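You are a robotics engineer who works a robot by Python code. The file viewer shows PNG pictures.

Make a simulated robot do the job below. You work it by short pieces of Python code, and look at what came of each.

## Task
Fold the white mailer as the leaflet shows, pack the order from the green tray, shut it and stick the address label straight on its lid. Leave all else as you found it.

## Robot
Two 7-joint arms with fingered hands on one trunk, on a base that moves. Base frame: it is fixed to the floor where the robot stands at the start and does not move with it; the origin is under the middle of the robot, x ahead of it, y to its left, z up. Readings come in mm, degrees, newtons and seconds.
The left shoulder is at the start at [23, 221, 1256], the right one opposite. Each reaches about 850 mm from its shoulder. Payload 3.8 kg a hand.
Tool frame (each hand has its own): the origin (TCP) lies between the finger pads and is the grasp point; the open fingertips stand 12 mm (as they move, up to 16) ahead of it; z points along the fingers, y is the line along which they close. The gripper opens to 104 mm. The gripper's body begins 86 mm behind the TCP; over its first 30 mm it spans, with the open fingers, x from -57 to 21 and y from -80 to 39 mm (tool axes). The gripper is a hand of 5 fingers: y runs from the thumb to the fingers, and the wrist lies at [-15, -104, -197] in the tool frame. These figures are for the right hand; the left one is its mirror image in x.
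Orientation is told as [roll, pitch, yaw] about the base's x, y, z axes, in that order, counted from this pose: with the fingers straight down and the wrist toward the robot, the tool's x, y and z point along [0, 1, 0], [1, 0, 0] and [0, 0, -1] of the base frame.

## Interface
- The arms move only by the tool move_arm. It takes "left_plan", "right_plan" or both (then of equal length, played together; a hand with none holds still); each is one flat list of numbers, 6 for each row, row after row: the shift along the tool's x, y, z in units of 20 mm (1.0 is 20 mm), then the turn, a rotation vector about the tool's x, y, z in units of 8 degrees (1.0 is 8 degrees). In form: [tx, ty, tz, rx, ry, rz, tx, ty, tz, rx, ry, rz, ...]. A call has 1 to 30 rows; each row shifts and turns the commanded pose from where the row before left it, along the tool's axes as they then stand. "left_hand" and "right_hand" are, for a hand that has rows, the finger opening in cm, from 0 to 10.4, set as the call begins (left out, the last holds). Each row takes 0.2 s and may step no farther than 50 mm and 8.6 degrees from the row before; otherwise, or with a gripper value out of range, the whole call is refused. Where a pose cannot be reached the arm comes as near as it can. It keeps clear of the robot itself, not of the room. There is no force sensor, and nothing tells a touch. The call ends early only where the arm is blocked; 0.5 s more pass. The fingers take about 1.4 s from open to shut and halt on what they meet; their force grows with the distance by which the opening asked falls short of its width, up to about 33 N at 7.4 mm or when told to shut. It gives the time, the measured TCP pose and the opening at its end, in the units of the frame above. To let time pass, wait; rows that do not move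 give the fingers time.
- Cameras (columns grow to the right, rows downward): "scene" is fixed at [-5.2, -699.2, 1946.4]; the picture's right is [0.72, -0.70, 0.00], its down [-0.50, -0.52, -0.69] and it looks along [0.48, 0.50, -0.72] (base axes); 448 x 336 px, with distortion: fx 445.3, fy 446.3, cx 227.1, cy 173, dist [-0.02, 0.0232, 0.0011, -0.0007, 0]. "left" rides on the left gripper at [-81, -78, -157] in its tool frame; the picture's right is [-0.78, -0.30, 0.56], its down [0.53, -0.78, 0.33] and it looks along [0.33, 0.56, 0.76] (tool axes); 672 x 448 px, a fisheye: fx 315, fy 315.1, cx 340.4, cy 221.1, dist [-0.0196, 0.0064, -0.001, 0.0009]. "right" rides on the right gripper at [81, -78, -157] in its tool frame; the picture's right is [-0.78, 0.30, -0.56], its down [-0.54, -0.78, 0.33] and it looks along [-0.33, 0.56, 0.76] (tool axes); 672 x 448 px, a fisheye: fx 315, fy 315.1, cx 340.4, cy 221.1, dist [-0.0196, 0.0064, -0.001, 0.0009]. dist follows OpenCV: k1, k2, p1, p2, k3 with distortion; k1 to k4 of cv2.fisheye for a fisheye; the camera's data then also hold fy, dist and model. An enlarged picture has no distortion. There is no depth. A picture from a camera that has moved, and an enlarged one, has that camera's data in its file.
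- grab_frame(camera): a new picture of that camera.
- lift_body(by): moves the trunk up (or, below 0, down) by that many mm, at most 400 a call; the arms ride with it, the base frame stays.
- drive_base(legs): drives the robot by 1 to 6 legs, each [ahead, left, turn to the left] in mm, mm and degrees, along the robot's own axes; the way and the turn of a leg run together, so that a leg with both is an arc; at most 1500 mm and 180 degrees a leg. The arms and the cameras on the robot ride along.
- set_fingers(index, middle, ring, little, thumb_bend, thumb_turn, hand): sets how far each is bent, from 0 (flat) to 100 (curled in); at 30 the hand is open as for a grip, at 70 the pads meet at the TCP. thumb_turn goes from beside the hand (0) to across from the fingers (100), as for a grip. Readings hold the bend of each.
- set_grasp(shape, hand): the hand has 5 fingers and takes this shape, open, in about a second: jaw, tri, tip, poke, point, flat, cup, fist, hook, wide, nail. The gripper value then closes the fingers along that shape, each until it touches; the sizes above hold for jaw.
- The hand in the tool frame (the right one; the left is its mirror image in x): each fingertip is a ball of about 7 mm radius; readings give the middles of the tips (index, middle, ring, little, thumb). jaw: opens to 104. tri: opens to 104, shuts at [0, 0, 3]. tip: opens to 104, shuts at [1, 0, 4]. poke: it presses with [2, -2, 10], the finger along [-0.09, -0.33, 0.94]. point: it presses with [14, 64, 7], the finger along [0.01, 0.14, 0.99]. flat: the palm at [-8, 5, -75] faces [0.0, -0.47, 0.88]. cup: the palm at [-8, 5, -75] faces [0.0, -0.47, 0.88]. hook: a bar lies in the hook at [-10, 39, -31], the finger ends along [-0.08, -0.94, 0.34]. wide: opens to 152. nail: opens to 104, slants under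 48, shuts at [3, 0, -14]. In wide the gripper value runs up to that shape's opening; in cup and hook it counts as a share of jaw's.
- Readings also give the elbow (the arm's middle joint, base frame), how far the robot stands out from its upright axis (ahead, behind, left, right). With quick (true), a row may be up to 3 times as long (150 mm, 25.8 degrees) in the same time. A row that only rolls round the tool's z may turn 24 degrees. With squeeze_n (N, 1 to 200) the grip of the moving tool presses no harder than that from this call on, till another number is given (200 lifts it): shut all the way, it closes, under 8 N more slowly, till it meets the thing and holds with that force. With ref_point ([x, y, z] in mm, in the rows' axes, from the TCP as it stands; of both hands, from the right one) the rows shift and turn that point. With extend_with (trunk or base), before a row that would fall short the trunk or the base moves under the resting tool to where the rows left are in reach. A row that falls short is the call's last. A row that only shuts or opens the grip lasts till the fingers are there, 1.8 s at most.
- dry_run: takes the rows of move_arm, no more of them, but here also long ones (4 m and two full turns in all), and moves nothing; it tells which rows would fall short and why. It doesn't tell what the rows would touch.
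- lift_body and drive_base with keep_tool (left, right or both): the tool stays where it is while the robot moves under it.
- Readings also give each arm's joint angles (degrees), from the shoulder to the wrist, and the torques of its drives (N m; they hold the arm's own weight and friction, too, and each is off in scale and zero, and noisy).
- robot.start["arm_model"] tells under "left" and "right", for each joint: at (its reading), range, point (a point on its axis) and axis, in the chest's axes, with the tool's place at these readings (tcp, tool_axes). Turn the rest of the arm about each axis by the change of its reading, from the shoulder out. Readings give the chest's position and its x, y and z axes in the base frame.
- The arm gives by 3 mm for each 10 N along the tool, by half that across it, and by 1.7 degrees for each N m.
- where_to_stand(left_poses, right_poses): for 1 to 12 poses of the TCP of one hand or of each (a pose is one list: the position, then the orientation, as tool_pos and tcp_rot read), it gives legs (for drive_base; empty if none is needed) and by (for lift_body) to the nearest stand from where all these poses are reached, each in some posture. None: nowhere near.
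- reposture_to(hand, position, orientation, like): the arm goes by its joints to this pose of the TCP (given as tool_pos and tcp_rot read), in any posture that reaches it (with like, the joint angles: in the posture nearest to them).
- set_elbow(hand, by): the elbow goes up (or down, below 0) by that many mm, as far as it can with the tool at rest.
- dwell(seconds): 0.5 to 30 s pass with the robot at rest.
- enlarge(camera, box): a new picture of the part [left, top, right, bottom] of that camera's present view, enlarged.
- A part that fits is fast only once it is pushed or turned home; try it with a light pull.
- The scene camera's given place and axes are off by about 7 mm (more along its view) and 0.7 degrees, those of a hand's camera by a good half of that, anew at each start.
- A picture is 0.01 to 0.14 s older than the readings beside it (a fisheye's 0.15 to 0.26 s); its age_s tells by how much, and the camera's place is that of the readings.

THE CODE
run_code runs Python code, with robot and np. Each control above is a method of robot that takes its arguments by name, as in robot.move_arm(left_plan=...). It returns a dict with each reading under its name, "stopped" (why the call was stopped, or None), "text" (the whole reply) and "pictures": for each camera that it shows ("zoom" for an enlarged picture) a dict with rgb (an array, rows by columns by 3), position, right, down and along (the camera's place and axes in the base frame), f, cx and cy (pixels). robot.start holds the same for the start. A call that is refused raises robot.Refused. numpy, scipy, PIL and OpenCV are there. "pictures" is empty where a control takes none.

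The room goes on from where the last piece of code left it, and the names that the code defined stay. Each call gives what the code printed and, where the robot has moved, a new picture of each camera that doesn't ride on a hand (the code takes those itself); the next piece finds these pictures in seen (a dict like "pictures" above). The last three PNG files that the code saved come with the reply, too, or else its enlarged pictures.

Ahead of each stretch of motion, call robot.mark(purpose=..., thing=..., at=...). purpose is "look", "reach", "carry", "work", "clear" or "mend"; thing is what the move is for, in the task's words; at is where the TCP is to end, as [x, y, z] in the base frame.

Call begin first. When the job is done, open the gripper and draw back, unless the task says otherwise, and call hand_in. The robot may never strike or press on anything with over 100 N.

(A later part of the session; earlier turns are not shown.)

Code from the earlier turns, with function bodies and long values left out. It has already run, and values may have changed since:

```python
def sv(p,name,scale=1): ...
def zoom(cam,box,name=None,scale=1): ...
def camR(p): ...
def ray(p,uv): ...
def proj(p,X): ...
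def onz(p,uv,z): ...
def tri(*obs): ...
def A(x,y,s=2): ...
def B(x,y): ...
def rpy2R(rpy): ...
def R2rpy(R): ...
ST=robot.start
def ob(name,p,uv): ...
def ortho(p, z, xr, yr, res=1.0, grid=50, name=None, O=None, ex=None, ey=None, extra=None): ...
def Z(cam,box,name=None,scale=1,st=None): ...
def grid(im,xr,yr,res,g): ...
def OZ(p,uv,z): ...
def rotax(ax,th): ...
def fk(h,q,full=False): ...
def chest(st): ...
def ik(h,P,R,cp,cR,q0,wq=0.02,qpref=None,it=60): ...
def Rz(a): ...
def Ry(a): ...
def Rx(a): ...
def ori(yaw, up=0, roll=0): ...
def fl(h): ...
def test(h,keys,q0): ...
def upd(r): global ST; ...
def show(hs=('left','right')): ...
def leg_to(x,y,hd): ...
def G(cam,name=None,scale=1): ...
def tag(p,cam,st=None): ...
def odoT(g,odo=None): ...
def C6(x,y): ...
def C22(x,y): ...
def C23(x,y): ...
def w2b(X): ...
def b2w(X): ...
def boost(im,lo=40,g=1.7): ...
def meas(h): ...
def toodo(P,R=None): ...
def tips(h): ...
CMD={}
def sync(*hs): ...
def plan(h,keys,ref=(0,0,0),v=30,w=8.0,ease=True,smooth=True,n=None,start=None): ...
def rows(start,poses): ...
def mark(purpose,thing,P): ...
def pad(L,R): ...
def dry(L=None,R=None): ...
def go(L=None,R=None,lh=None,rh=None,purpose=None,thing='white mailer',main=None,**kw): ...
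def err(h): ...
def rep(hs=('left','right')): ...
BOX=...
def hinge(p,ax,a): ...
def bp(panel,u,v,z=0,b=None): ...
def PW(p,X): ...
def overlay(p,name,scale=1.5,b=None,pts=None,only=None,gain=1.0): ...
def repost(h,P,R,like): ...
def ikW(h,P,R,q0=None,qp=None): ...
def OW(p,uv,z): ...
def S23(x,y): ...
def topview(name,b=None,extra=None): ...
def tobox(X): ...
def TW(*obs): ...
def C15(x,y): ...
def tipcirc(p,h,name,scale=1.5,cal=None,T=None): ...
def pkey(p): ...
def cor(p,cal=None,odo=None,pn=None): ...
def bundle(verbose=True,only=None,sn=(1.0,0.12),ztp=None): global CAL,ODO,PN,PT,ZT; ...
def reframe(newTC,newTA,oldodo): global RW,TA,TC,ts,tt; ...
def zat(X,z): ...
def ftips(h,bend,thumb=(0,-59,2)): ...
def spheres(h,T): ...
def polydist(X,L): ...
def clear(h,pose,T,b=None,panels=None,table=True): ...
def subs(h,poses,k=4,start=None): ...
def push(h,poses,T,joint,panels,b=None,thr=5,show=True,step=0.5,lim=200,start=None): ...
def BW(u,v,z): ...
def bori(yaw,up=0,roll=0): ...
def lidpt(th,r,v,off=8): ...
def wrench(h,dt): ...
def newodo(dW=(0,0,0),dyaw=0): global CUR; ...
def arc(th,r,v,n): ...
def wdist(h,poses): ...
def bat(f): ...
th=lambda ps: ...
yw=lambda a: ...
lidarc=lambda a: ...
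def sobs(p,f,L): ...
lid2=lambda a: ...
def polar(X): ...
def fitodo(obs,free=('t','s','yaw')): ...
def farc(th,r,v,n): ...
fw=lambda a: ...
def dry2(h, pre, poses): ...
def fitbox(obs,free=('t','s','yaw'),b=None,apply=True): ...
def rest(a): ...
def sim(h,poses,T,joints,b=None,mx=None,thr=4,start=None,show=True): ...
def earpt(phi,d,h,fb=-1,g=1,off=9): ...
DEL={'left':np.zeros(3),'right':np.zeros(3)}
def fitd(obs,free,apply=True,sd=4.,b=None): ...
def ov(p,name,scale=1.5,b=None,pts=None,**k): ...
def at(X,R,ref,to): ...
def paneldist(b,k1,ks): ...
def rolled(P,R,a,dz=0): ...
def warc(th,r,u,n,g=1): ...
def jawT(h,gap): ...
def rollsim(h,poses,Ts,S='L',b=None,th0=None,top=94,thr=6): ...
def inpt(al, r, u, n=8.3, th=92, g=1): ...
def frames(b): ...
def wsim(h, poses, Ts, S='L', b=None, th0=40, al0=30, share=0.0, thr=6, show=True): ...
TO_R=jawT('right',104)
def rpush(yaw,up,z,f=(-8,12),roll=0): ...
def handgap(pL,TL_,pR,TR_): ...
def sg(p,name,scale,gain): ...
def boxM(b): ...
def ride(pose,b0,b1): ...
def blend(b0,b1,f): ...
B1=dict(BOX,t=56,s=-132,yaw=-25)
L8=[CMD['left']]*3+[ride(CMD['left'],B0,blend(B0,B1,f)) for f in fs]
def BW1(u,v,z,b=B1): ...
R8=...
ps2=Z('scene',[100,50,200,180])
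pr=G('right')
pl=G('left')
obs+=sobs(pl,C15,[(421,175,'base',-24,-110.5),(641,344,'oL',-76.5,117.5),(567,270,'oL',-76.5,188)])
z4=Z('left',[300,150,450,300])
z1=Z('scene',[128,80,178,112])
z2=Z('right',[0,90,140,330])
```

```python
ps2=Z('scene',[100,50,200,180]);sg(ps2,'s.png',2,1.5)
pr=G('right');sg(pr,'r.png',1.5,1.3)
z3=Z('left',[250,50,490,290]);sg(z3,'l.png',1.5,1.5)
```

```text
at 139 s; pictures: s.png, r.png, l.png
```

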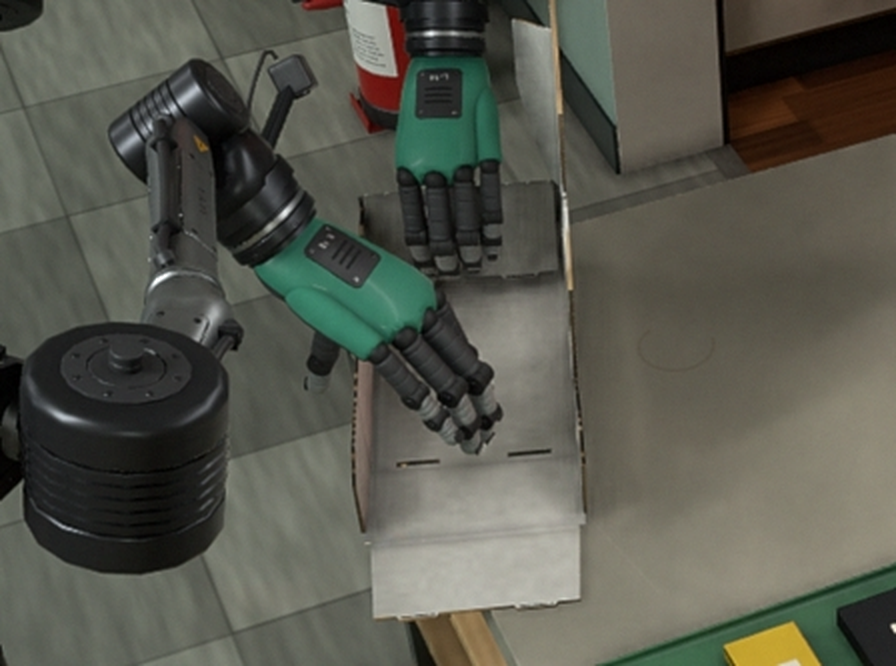

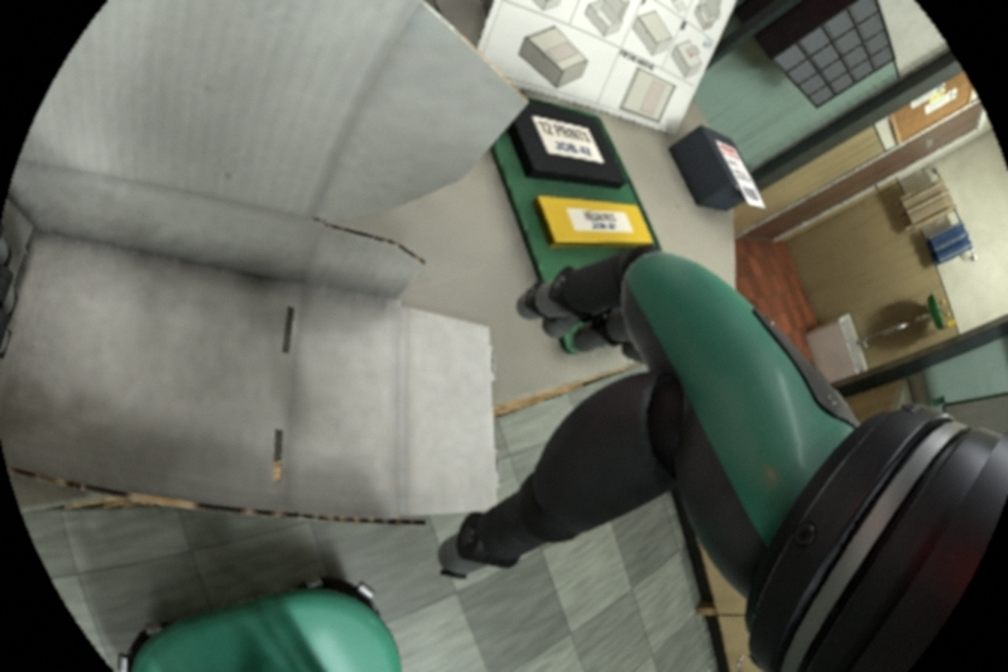

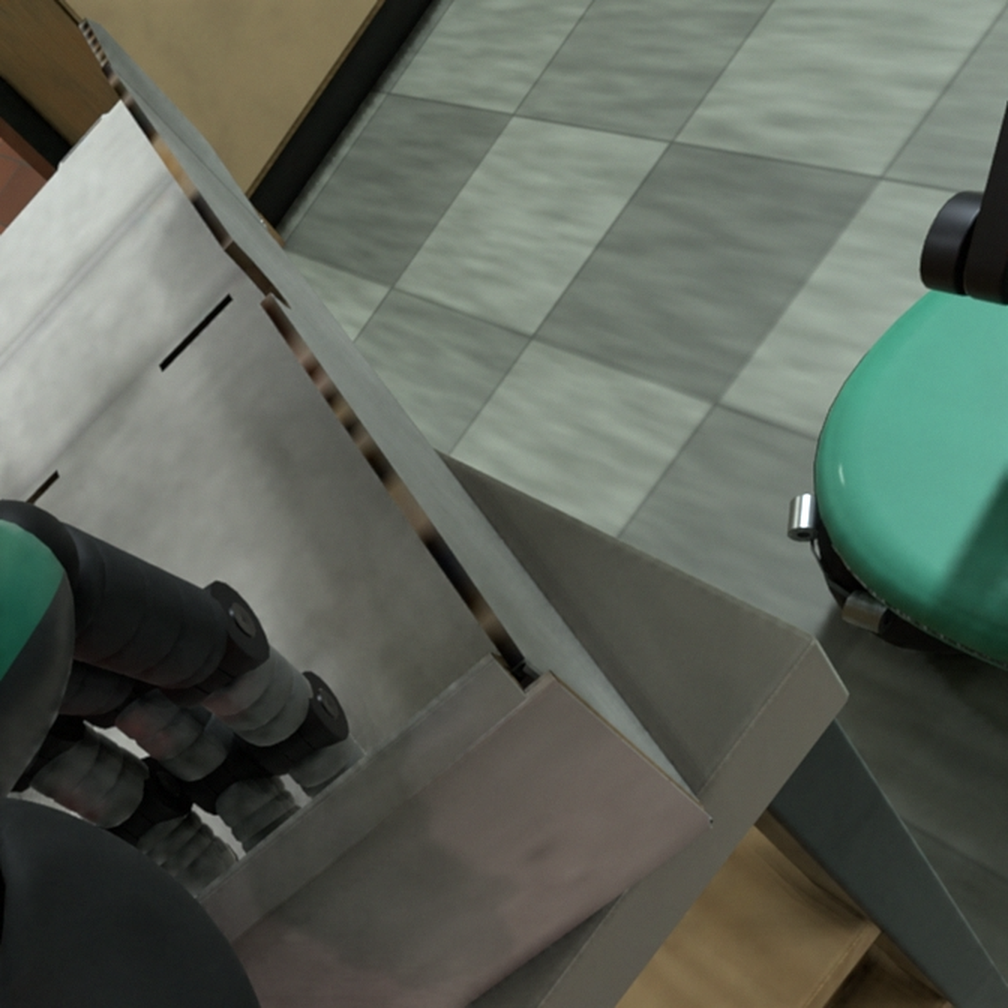

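```python
obs=sobs(ps2,A,[(507,454,'base',24,-110.5),(551,451,'base',55,-110.5),(439,461,'base',-24,-110.5),(397,465,'base',-55,-110.5),(581,600,'iR',69.3,-262),(373,617,'iR',-69.3,-262),(553,181,'iL',72,194.5),(557,273,'iL',69.3,262)])
obs+=sobs(pr,C15,[(290,308,'base',55,-110.5),(287,352,'base',24,-110.5),(279,430,'base',-24,-110.5),(276,480,'base',-55,-110.5),(490,327,'iR',69.3,-262),(425,521,'eFR',-126.5,-184),(424,262,'eBR',126.5,-184),(528,101,'wR',263,-166)])
obs+=sobs(z3,C15,[(162,369,'base',-24,-110.5),(231,297,'base',-55,-110.5),(57,473,'base',24,-110.5),(711,823,'oL',-76.5,117.5),(550,674,'oL',-76.5,188),(492,656,'pL',-72,194.5),(122,100,'iR',-69.3,-262)])
b=fitd(obs,('t','s','yaw','B','F','oL','pL','iL'),b=dict(BOX,pL=55,iL=100,oL=86))
print(np.round(tobox(bp('pL',0,194.5)),1),np.round(tobox(bp('oL',0,188)),1),np.round(tobox(tips('left')+DEL['left'])))
IXR=TO_R[0]
Lq=(BW(-14,114,34)-DEL['left']*0.5-bori(-90,0)@[0,0,3],bori(-90,0));TQ=jawT('left',22)
bq=dict(BOX,oL=90,pL=60,iL=110)
for yaw,up in ((0,0),(0,-20),(-20,-15),(20,-15),(0,-35)):
    Rr=bori(yaw,up);ps=(BW(-61,112,85)-Rr@IXR,Rr)
    print(yaw,up,handgap(Lq,TQ,ps,TO_R),{k:v for k,v in clear('right',ps,TO_R,bq).items() if v[0]<10},wdist('right',[ps]),np.round(tobox(ps[0]+TO_R@Rr.T)).astype(int).tolist())
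print({k:v for k,v in clear('left',Lq,TQ,bq).items() if v[0]<10})
```

```text
{'t': 70.8, 's': -126.8, 'yaw': -18.5, 'B': 88.2, 'F': 89.4, 'oL': 89.0, 'pL': 63.6, 'iL': 77.0} hand offsets {'left': array([ 2.5, -0.2,  0.3]), 'right': array([ 3. , -1.1, -0.2])} res [0.4 0.2 0.4 0.5 1.1 0.9 0.7 1.1 0.6 1.2 0.9 0.4 0.6 0.2 2.5 0.4 1.7 1.7 1.8 2.  0.3 0.4 5.9]
[  0.  112.2  74.8] [ -0.  118.   71.9] [[-29.  80.  29.]
 [-11.  79.  29.]
 [  5.  76.  33.]
 [ 21.  73.  45.]
 [-15. 135.  30.]]
0 0 (13, 'palm', 'middle') {'eFL': (7.1, 'index', [-157, 127, 2]), 'oL': (4.0, 'index', [-60, 199, 5]), 'pL': (0.9, 'index', [-60, 197, -9]), 'iL': (4.1, 'index', [-60, 182, -2])} [491] [[-61, 111, 85], [-61, 94, 84], [-61, 77, 88], [-63, 62, 107], [-180, 105, 86]]
0 -20 (22, 'palm', 'middle') {'eFL': (7.1, 'index', [-157, 127, 2]), 'oL': (4.0, 'index', [-60, 199, 5]), 'pL': (0.9, 'index', [-60, 197, -9]), 'iL': (4.1, 'index', [-60, 182, -2])} [497] [[-61, 111, 85], [-60, 94, 84], [-62, 77, 88], [-70, 62, 105], [-173, 105, 45]]
-20 -15 (25, 'palm', 'middle') {'F': (6.9, 'middle', [-156, 95, 9]), 'eFL': (7.1, 'index', [-157, 127, 2]), 'oL': (4.0, 'index', [-60, 199, 5]), 'pL': (0.9, 'index', [-60, 197, -9]), 'iL': (4.1, 'index', [-60, 182, -2])} [560] [[-61, 111, 85], [-66, 95, 84], [-73, 80, 88], [-85, 67, 106], [-171, 145, 55]]
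20 -15 (11, 'index', 'ring') {'eFL': (7.1, 'index', [-157, 127, 2]), 'oL': (4.0, 'index', [-60, 199, 5]), 'pL': (0.9, 'index', [-60, 197, -9]), 'iL': (4.1, 'index', [-60, 182, -2])} [436] [[-61, 111, 85], [-55, 95, 84], [-50, 79, 88], [-51, 62, 106], [-167, 66, 55]]
0 -35 (23, 'index', 'middle') {'eFL': (7.1, 'index', [-157, 127, 2]), 'oL': (4.0, 'index', [-60, 199, 5]), 'pL': (0.9, 'index', [-60, 197, -9]), 'iL': (4.1, 'index', [-60, 182, -2])} [519] [[-61, 111, 85], [-60, 94, 84], [-62, 77, 87], [-75, 62, 102], [-158, 105, 17]]
{'oL': (6.9, 'thumb', [-15, 148, -15]), 'iL': (0.5, 'middle', [-4, 236, -9])}
at 139 s; pictures: none, as the robot has not moved
```

```python
Lq=(BW(-14,109,34)-DEL['left']*0.5-bori(-90,0)@[0,0,3],bori(-90,0))
L9=plan('left',[Lq],v=4,n=4)
Rr=bori(-3,-12)
R9=plan('right',[(BW(10,-110,135),bori(-18,-4)),(BW(-55,60,122),bori(-6,-11)),(BW(-61,111,100)-DEL['right']*0.5,Rr)],IXR,v=36)
print(len(L9),len(R9),wdist('right',R9))
for i,ps in enumerate(R9): print(i,np.round(tobox(ps[0]+ps[1]@IXR)).astype(int).tolist(),{k:v for k,v in clear('right',ps,TO_R,bq).items() if v[0]<15},handgap(Lq,TQ,ps,TO_R))
r=dry(L=L9,R=R9)
if 'every row' in r['text']:
    r=go(L=L9,R=R9,lh=2.0,purpose='reach',thing='left side wall of the white mailer',main='right')
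    rep()
    BOX.update(oL=90,pL=62,iL=105)
    z3=Z('left',[280,120,480,320]);ov(z3,'l.png',1.5,gain=1.5,pts=tips('right')[:3]+DEL['right'],only=['pL','oL','F'])
    z2=Z('right',[250,100,450,300]);ov(z2,'r.png',1.5,gain=1.5,only=['pL','oL','F'])
    z1=Z('scene',[120,70,180,115]);ov(z1,'s.png',2,gain=2,only=['pL','base','F'])
```

```text
4 11 [340 353 366 377 389 403 419 436 456 480 494]
0 [19, -185, 129] {} (198, 'wrist', 'cam')
1 [18, -153, 133] {} (178, 'wrist', 'cam')
2 [13, -120, 135] {} (154, 'cam', 'cam')
3 [3, -89, 135] {} (129, 'cam', 'cam')
4 [-9, -58, 134] {} (109, 'cam', 'cam')
5 [-21, -27, 132] {} (93, 'cam', 'cam')
6 [-34, 3, 129] {} (66, 'palm', 'index')
7 [-45, 34, 126] {} (40, 'palm', 'index')
8 [-56, 64, 121] {} (21, 'palm', 'index')
9 [-61, 94, 109] {} (17, 'palm', 'index')
10 [-62, 110, 100] {} (20, 'palm', 'middle')
dry 11 rows: every row is in reach
left fingertips at the last pose, as now bent (base frame): [[735.0, 516.0, 883.0], [750.0, 507.0, 883.0], [763.0, 496.0, 887.0], [773.0, 485.0, 899.0], [774.0, 557.0, 884.0]]
right fingertips at the last pose, as now bent (base frame): [[721.0, 565.0, 949.0], [712.0, 550.0, 949.0], [701.0, 539.0, 953.0], [686.0, 531.0, 971.0], [630.0, 634.0, 926.0]]
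t 141.4 stopped None chest [208.9, 614.5, 1259.2]
left W [ 91.2 -21.1  35.2] [  -0.1   -0.2 -108.7] err [ 0.4 -1.5 -1.6] [-0.2  0.2 -0.1] gap 16.5 bend [65.0, 64.0, 65.0, 68.0, 64.0, 100.0]
   q [54.2, 15.1, -39.9, 52.5, 76.0, -91.3, -88.7] tq [17.44, -0.03, 4.28, 3.8, 0.62, 0.25, 0.05]
   tipsW [[81.0, -32.7, 31.4], [96.9, -39.9, 31.7], [112.6, -43.6, 35.0], [127.3, -45.7, 46.9], [96.1, -6.7, 32.2]]
right W [-12.1  11.5  87. ] [ -0.1 -11.9 -21.5] err [-2.5 -1.9 -3.8] [-0.1  0.1  0. ] gap 104.1 bend [30.0, 29.0, 30.0, 30.0, 30.0, 97.0]
   q [74.2, -6.6, -99.1, 86.4, 28.4, -105.0, 114.6] tq [13.83, -2.93, 5.38, 2.08, -0.96, -0.43, 0.14]
   tipsW [[43.2, -2.5, 95.9], [39.6, -20.3, 95.3], [32.7, -35.6, 100.1], [20.7, -47.6, 117.2], [-65.3, 32.5, 72.8]]
at 141 s; pictures: scene, l.png, r.png, s.png
```

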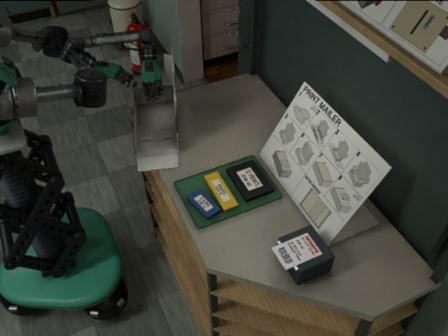

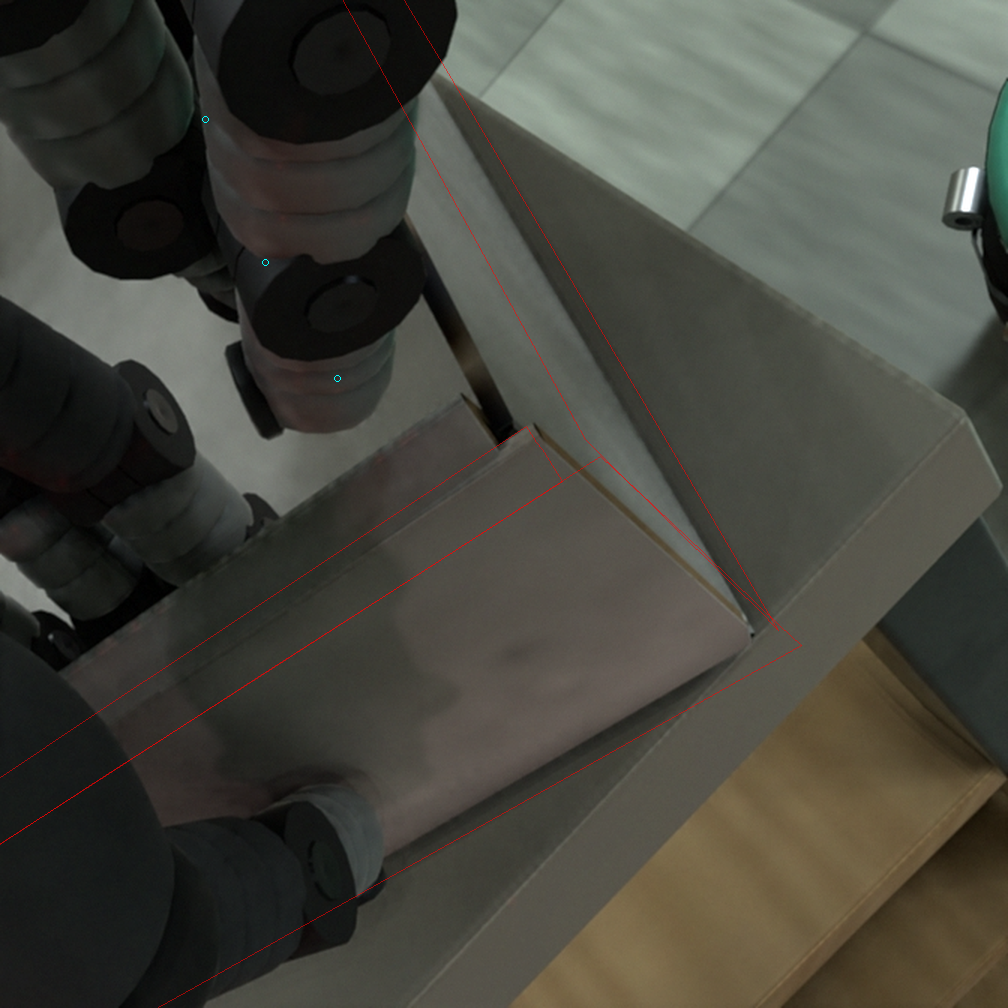

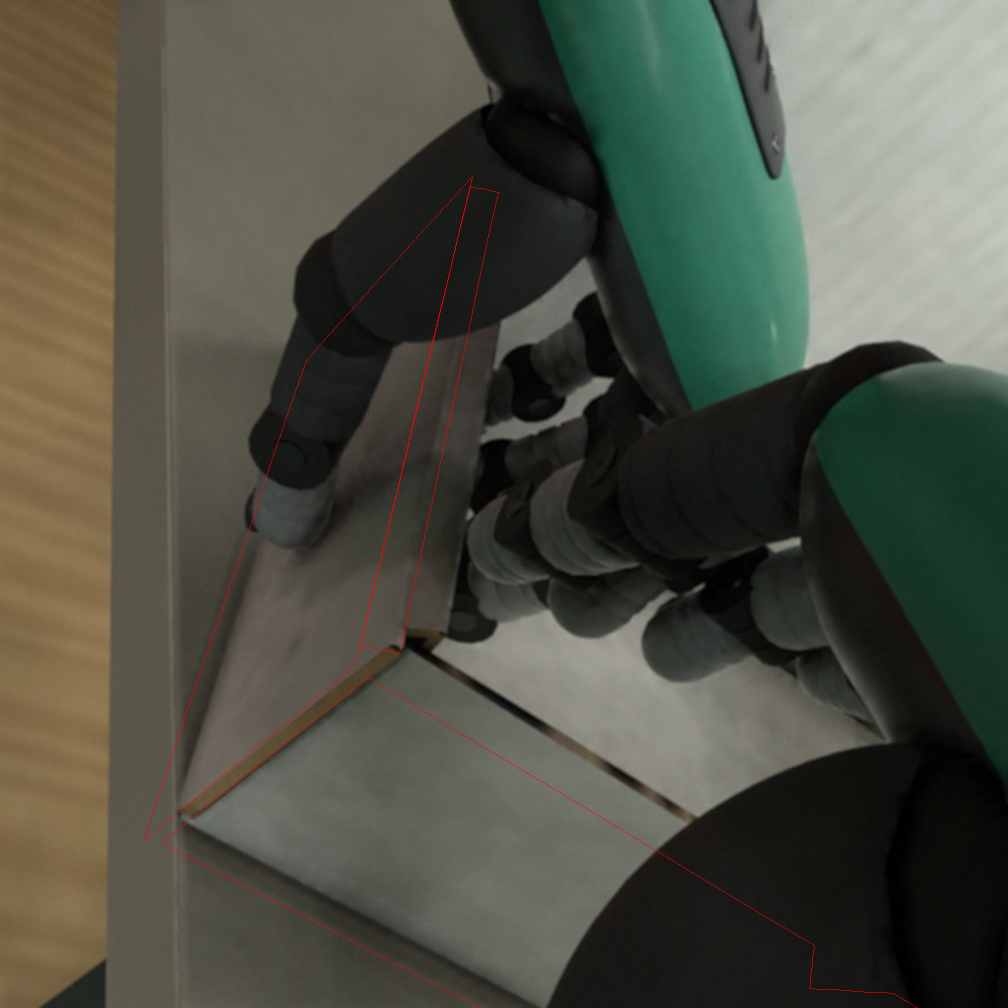

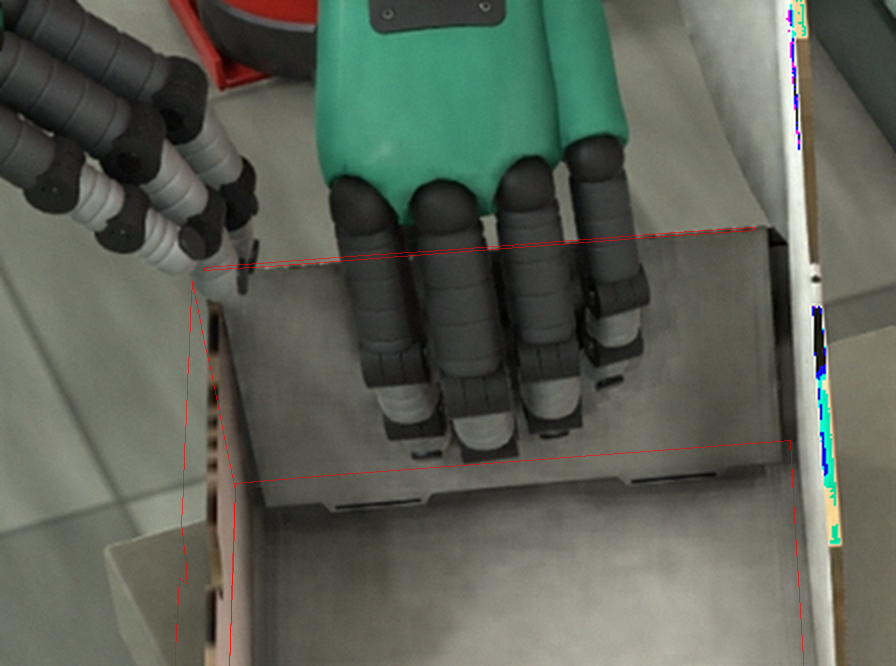

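```python
obs=sobs(z3,C15,[(752,634,'oL',-76.5,117.5),(533,425,'oL',-76.5,188),(465,397,'pL',-72,194.5)])
obs+=sobs(z2,C15,[(182,816,'oL',-76.5,117.5),(399,649,'oL',-76.5,188),(443,636,'pL',-72,194.5)])
ps2=Z('scene',[100,50,200,180]);sg(ps2,'s.png',2,1.5)
Xc,e=TW((z3,C15(465,397)),(z2,C15(443,636)));print('corner',tobox(Xc),e)
Xo,e=TW((z3,C15(533,425)),(z2,C15(399,649)));print('outer corner',tobox(Xo),e)
Xb,e=TW((z3,C15(752,634)),(z2,C15(182,816)));print('bottom corner',tobox(Xb),e)
Xt,e=TW((z3,C15(328,375)),(z2,C15(503,545)));print('tip',tobox(Xt),e,tobox(tips('right')[0]))
Xs,e=TW((z3,C15(465,397)),(z1,A(222,268)));print('corner with scene',tobox(Xs),e)
```

```text
corner [-70.9 106.8  79.7] [0.1, 0.1]
outer corner [-74.9 111.9  76.2] [0.1, 0.1]
bottom corner [-74.3 113.5   7.9] [0.3, 0.3]
tip [-64.9 109.3  97.3] [0.1, 0.1] [-65.7 109.1  95.9]
corner with scene [-68.4 106.2  78.3] [2.3, 2.3]
at 141 s; pictures: s.png
```

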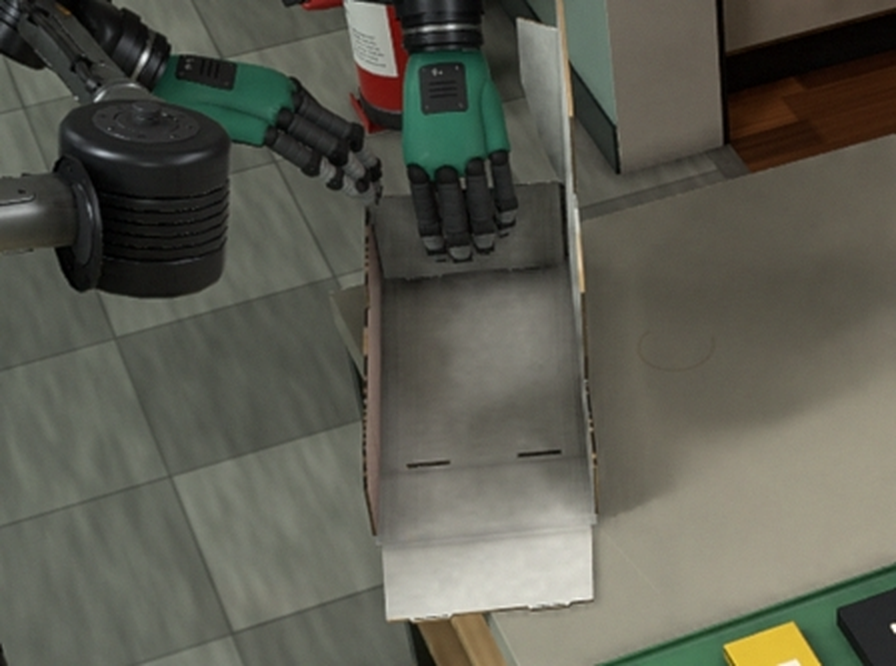

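```python
Xi=CMD['right'][0]+CMD['right'][1]@IXR;Q=Rz(BOX['yaw'])
R10=plan('right',[(Xi+Q@[6,-2,-8],None),(Xi+Q@[6.5,-2.5,-16],None),(Xi+Q@[6.5,-3,-26],None)],IXR,v=6)
r=go(R=R10,purpose='work',thing='left side wall of the white mailer')
rep()
z2=Z('right',[250,100,450,300]);sg(z2,'r0.png',1.5,1.5)
z1=Z('scene',[135,95,170,112]);sg(z1,'s0.png',2.3,2.2)
z3=Z('left',[280,120,480,320]);sg(z3,'l0.png',1.5,1.5)
```

```text
t 143.1 stopped None chest [208.7, 614.3, 1259.2]
left W [ 91.1 -21.2  35.1] [  -0.1   -0.2 -108.7] err [ 0.4 -1.6 -1.7] [-0.2  0.2 -0.1] gap 15.7 bend [64.0, 64.0, 65.0, 68.0, 64.0, 100.0]
   q [54.2, 15.1, -39.9, 52.5, 76.0, -91.3, -88.7] tq [17.46, 0.31, 4.03, 4.85, 0.81, 0.11, 0.04]
   tipsW [[79.7, -33.4, 30.6], [96.8, -40.0, 31.6], [112.5, -43.7, 34.9], [127.3, -45.8, 46.8], [96.2, -4.9, 31.9]]
right W [-2.6  6.3 64.7] [  0.2 -12.3 -21.7] err [ 1.8 -2.1 -0.1] [ 0.1 -0.4 -0.1] gap 104.2 bend [29.0, 29.0, 30.0, 30.0, 30.0, 97.0]
   q [64.5, -4.9, -93.7, 84.4, 16.1, -104.9, 108.5] tq [12.26, -4.11, 4.7, 2.76, -0.51, 0.1, 0.03]
   tipsW [[54.0, -11.0, 76.4], [49.0, -25.5, 73.4], [42.0, -40.8, 78.1], [29.8, -52.9, 95.0], [-55.6, 27.5, 50.1]]
at 143 s; pictures: scene, r0.png, s0.png, l0.png
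```

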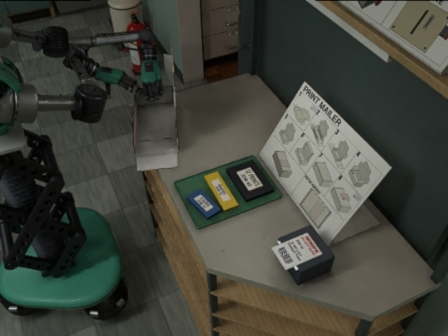

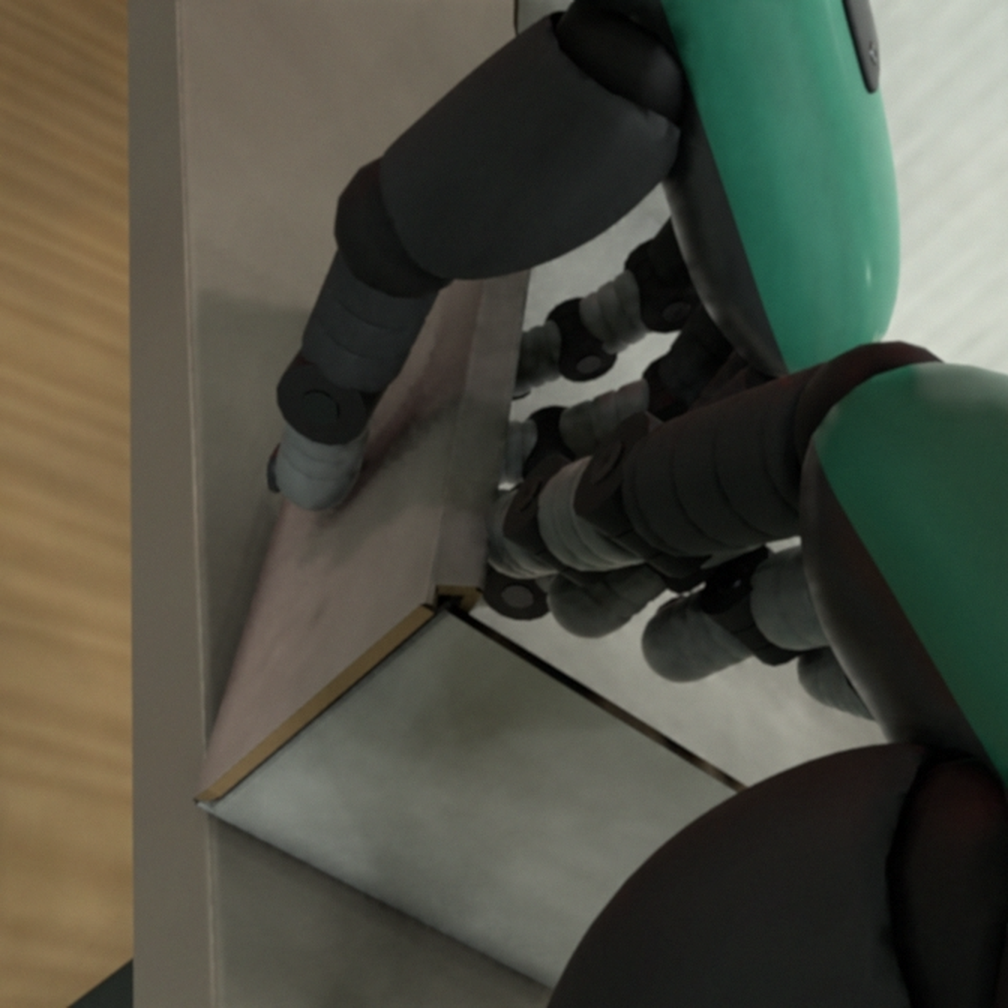

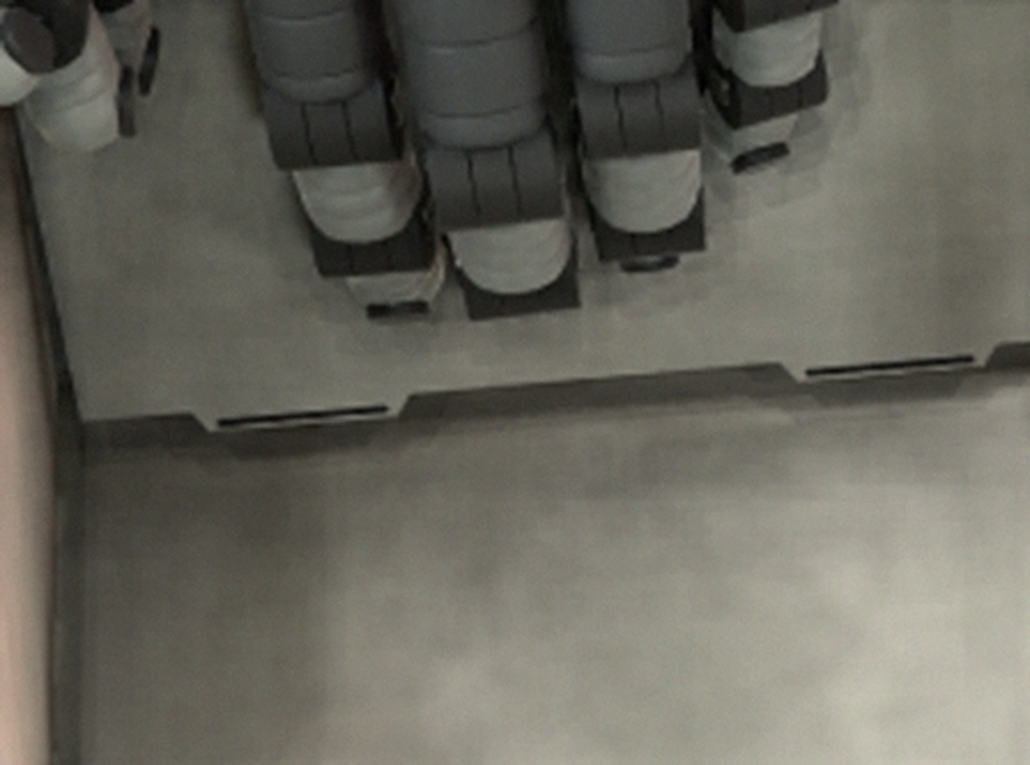

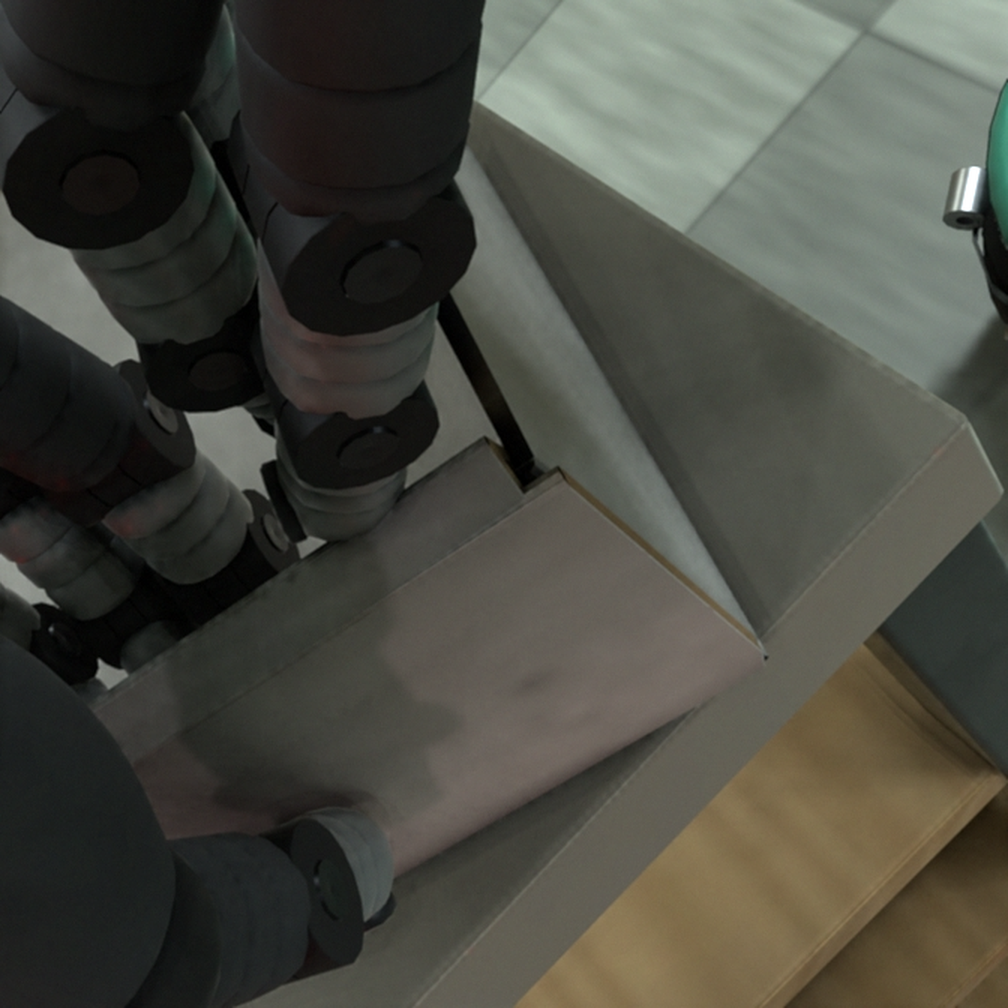

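```python
R10=plan('right',[(Xi+Q@[5,-2,-12],None),(Xi+Q@[4,1,0],None)],IXR,v=10)
r=go(L=[CMD['left']]*8,R=R10,lh=0,purpose='work',thing='left side wall of the white mailer',main='left',squeeze_n=24)
rep(['left']);print(ST['left_fingertips'])
z2=Z('right',[250,100,450,300]);sg(z2,'r0.png',1.5,1.5)
z1=Z('scene',[135,95,170,112]);sg(z1,'s0.png',2.3,2.2)
z3=Z('left',[280,120,480,320]);sg(z3,'l0.png',1.5,1.5)
```

```text
t 145.0 stopped None chest [209.1, 614.5, 1259.2]
left W [ 91.2 -21.1  35.1] [  -0.1   -0.2 -108.8] err [ 0.4 -1.5 -1.7] [-0.2  0.2 -0.2] gap 9.6 bend [68.0, 68.0, 69.0, 70.0, 67.0, 100.0]
   q [54.2, 15.1, -39.9, 52.4, 76.1, -91.4, -88.8] tq [17.14, 0.43, 4.09, 3.95, 0.63, 0.34, -0.03]
   tipsW [[83.1, -30.2, 32.1], [97.4, -34.7, 32.2], [114.0, -39.9, 34.6], [127.4, -44.3, 47.7], [91.5, -14.1, 33.8]]
[[-4.7, 11.2, 3.1], [10.3, 10.9, 2.9], [27.7, 10.5, 0.5], [41.7, 10.4, -12.6], [-2.0, -6.7, 1.3]]
at 145 s; pictures: scene, r0.png, s0.png, l0.png
```

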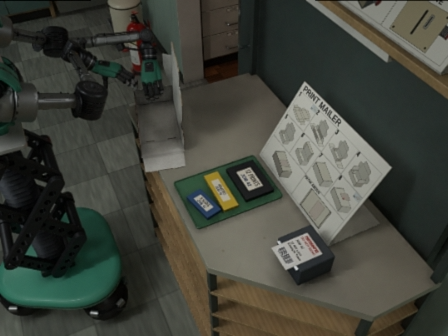

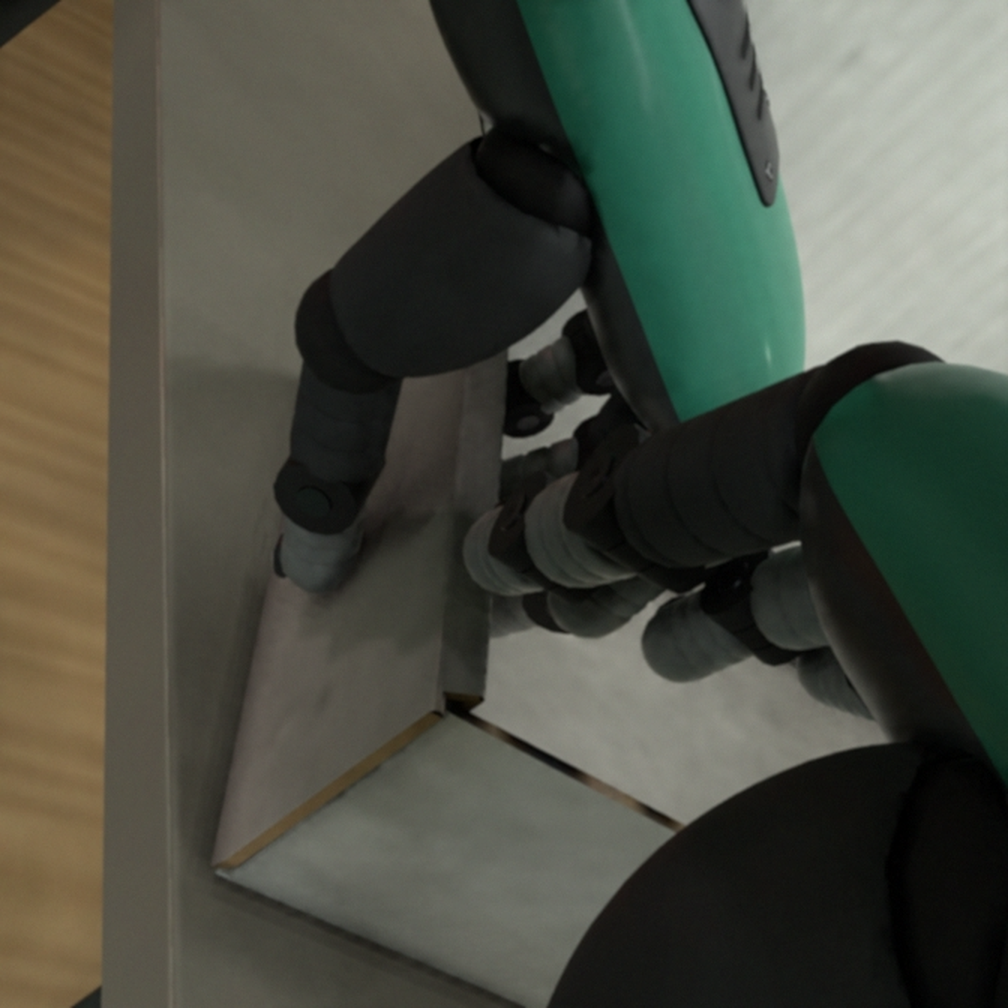

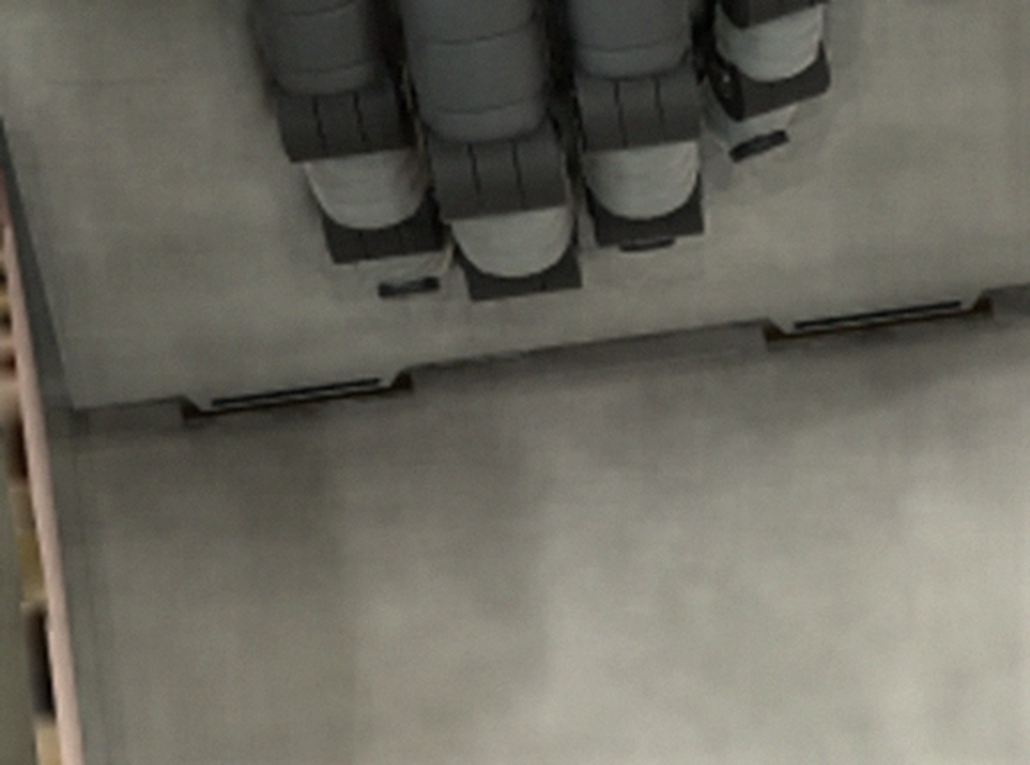

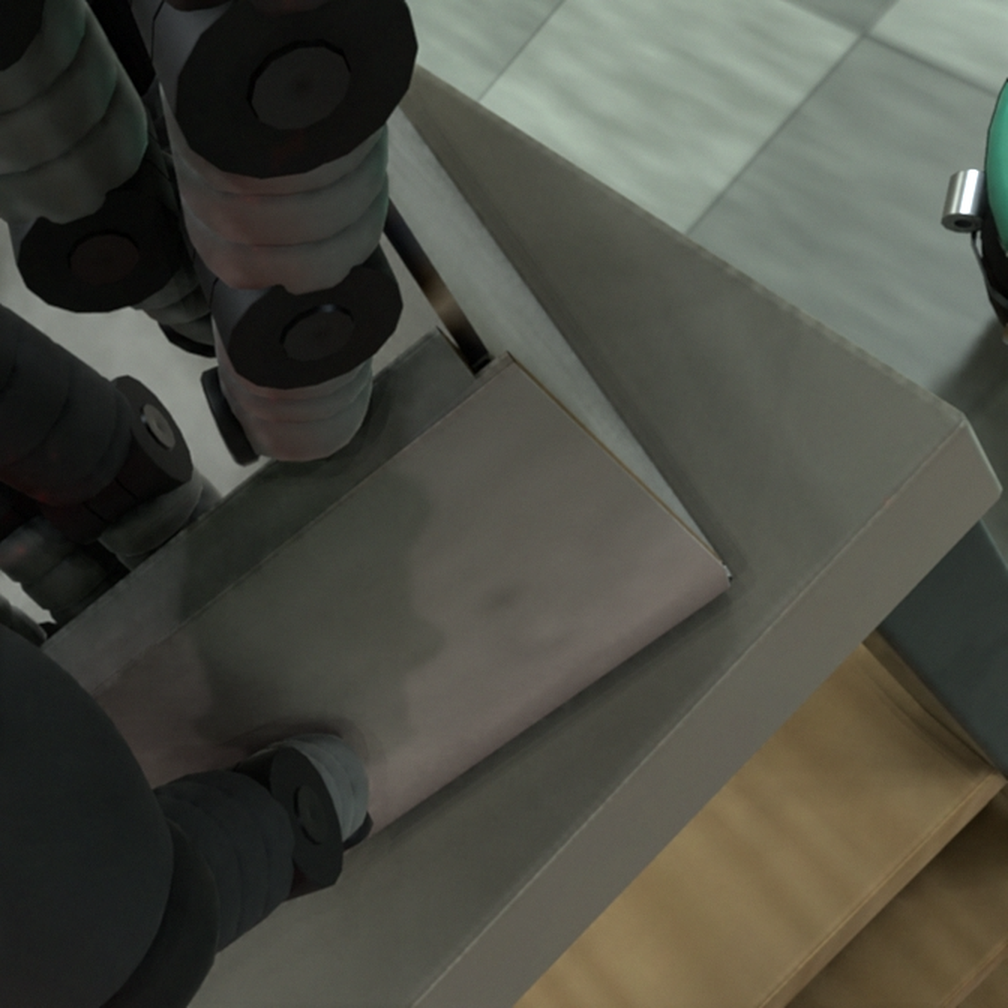

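```python
PL0,RL0=CMD['left']
L11=plan('left',[(PL0+[0,0,-15],None)],v=4)
r=go(L=L11,purpose='work',thing='left side wall of the white mailer')
rep(['left']);print(ST['left_fingertips'])
z2=Z('right',[250,100,450,300]);sg(z2,'r0.png',1.5,1.5)
z1=Z('scene',[135,95,170,112]);sg(z1,'s0.png',2.3,2.2)
z3=Z('left',[280,120,480,320]);sg(z3,'l0.png',1.5,1.5)
```

```text
t 146.3 stopped None chest [207.4, 616.1, 1257.4]
left W [ 90.5 -21.1  33.3] [   0.5   -0.4 -108.8] err [-0.3 -1.5 11.5] [-0.5 -0.3 -0.2] gap 9.5 bend [68.0, 69.0, 70.0, 70.0, 67.0, 100.0]
   q [54.2, 14.6, -39.8, 51.1, 75.9, -90.6, -89.9] tq [6.04, 0.29, -0.56, -0.16, -1.1, 0.95, -0.18]
   tipsW [[80.3, -29.4, 30.9], [97.9, -34.1, 30.2], [112.9, -38.4, 34.6], [127.0, -43.0, 47.1], [89.4, -13.0, 31.9]]
[[-7.0, 11.1, 2.4], [11.2, 9.9, 3.3], [26.8, 9.2, -1.0], [41.8, 9.1, -13.4], [-3.6, -7.3, 1.3]]
at 146 s; pictures: scene, r0.png, s0.png, l0.png
```

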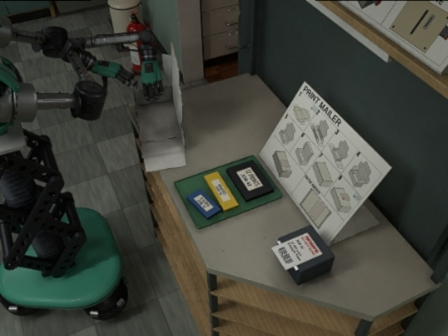

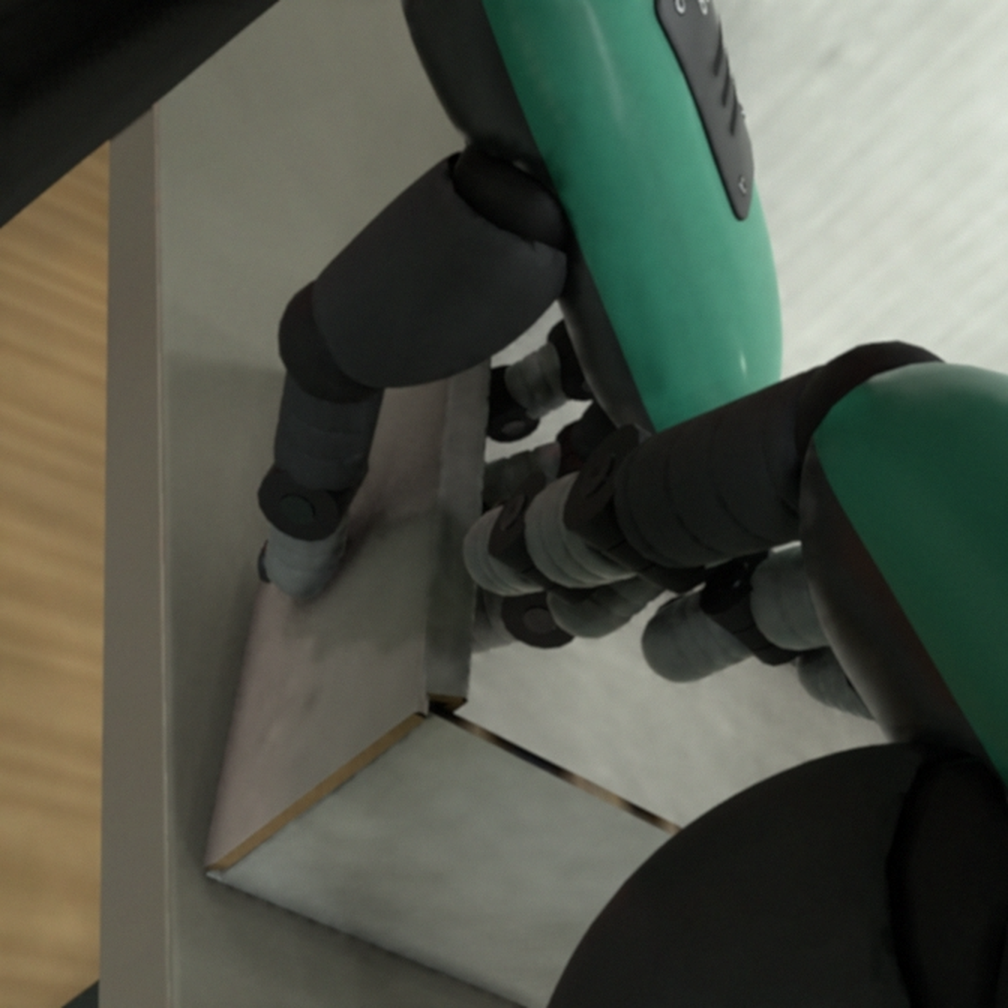

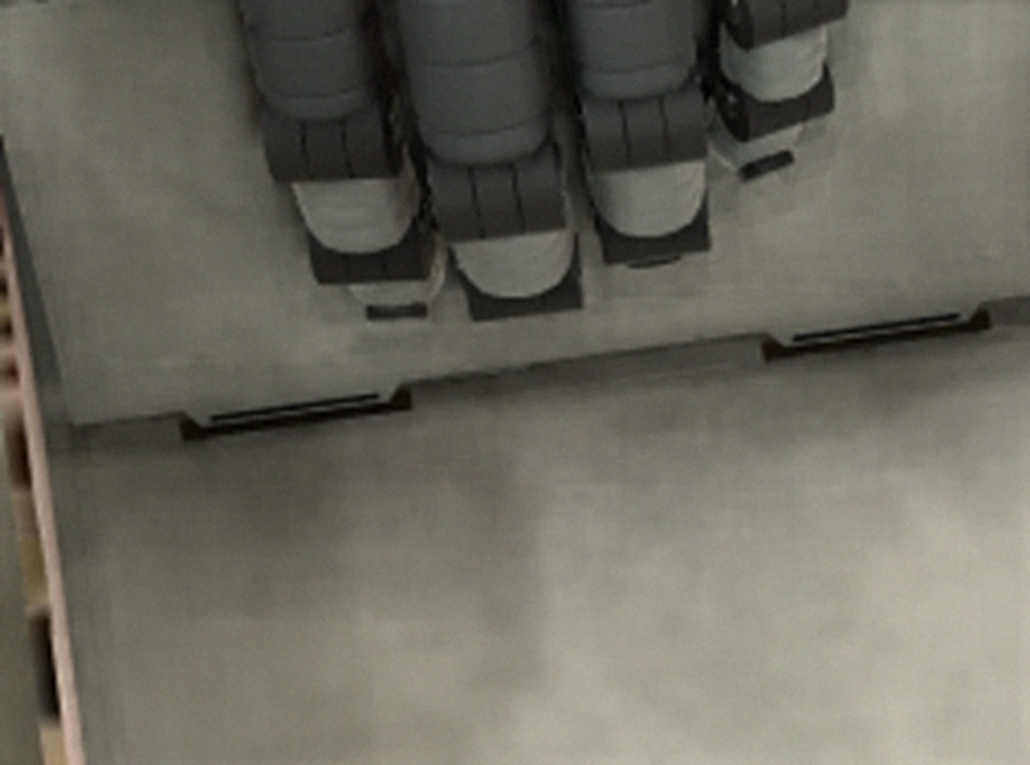

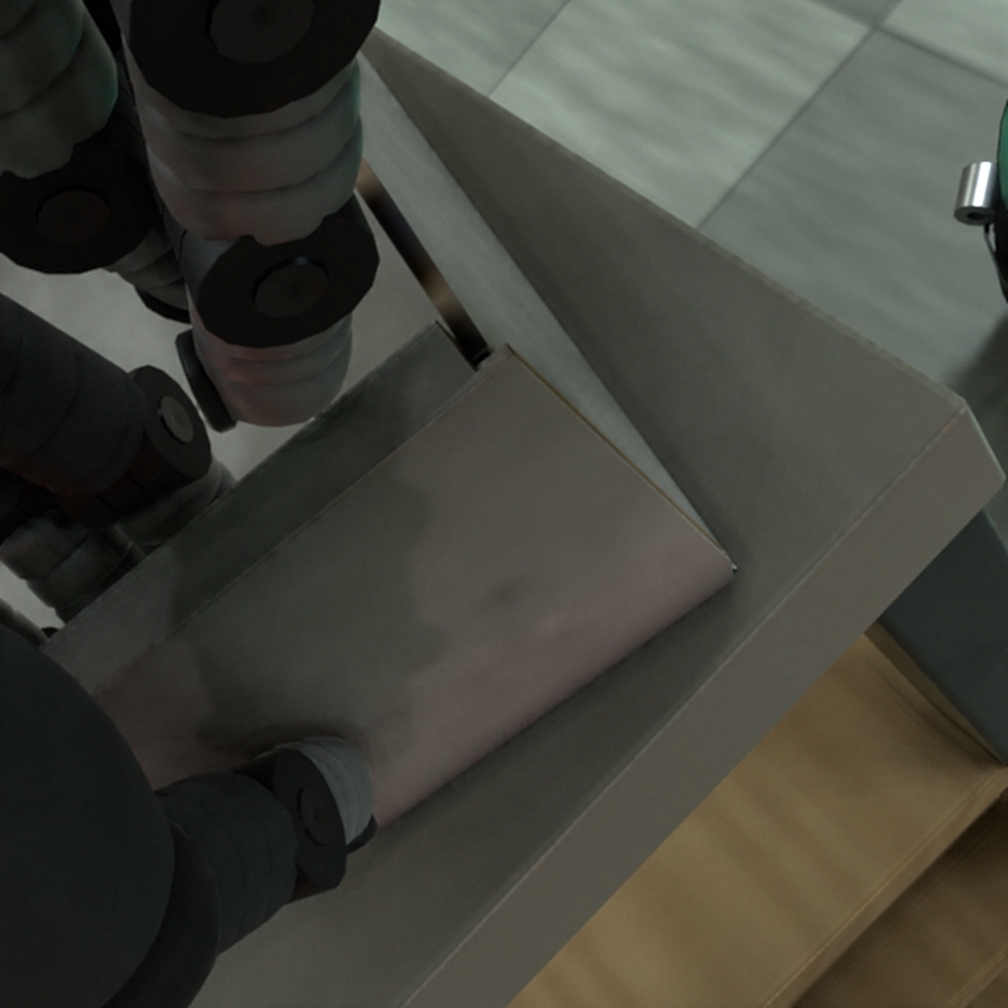

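```python
z5=Z('right',[318,222,362,266]);sg(z5,'r0.png',1.5,2.2)
z6=Z('scene',[153,98,171,108]);sg(z6,'s0.png',2.3,2.4)
z7=Z('left',[350,170,400,220]);sg(z7,'l0.png',1.5,2.0)
print(z5['f'],z6['f'],z7['f'])
```

```text
2506.8 6836.3 2506.8
at 146 s; pictures: r0.png, s0.png, l0.png
```

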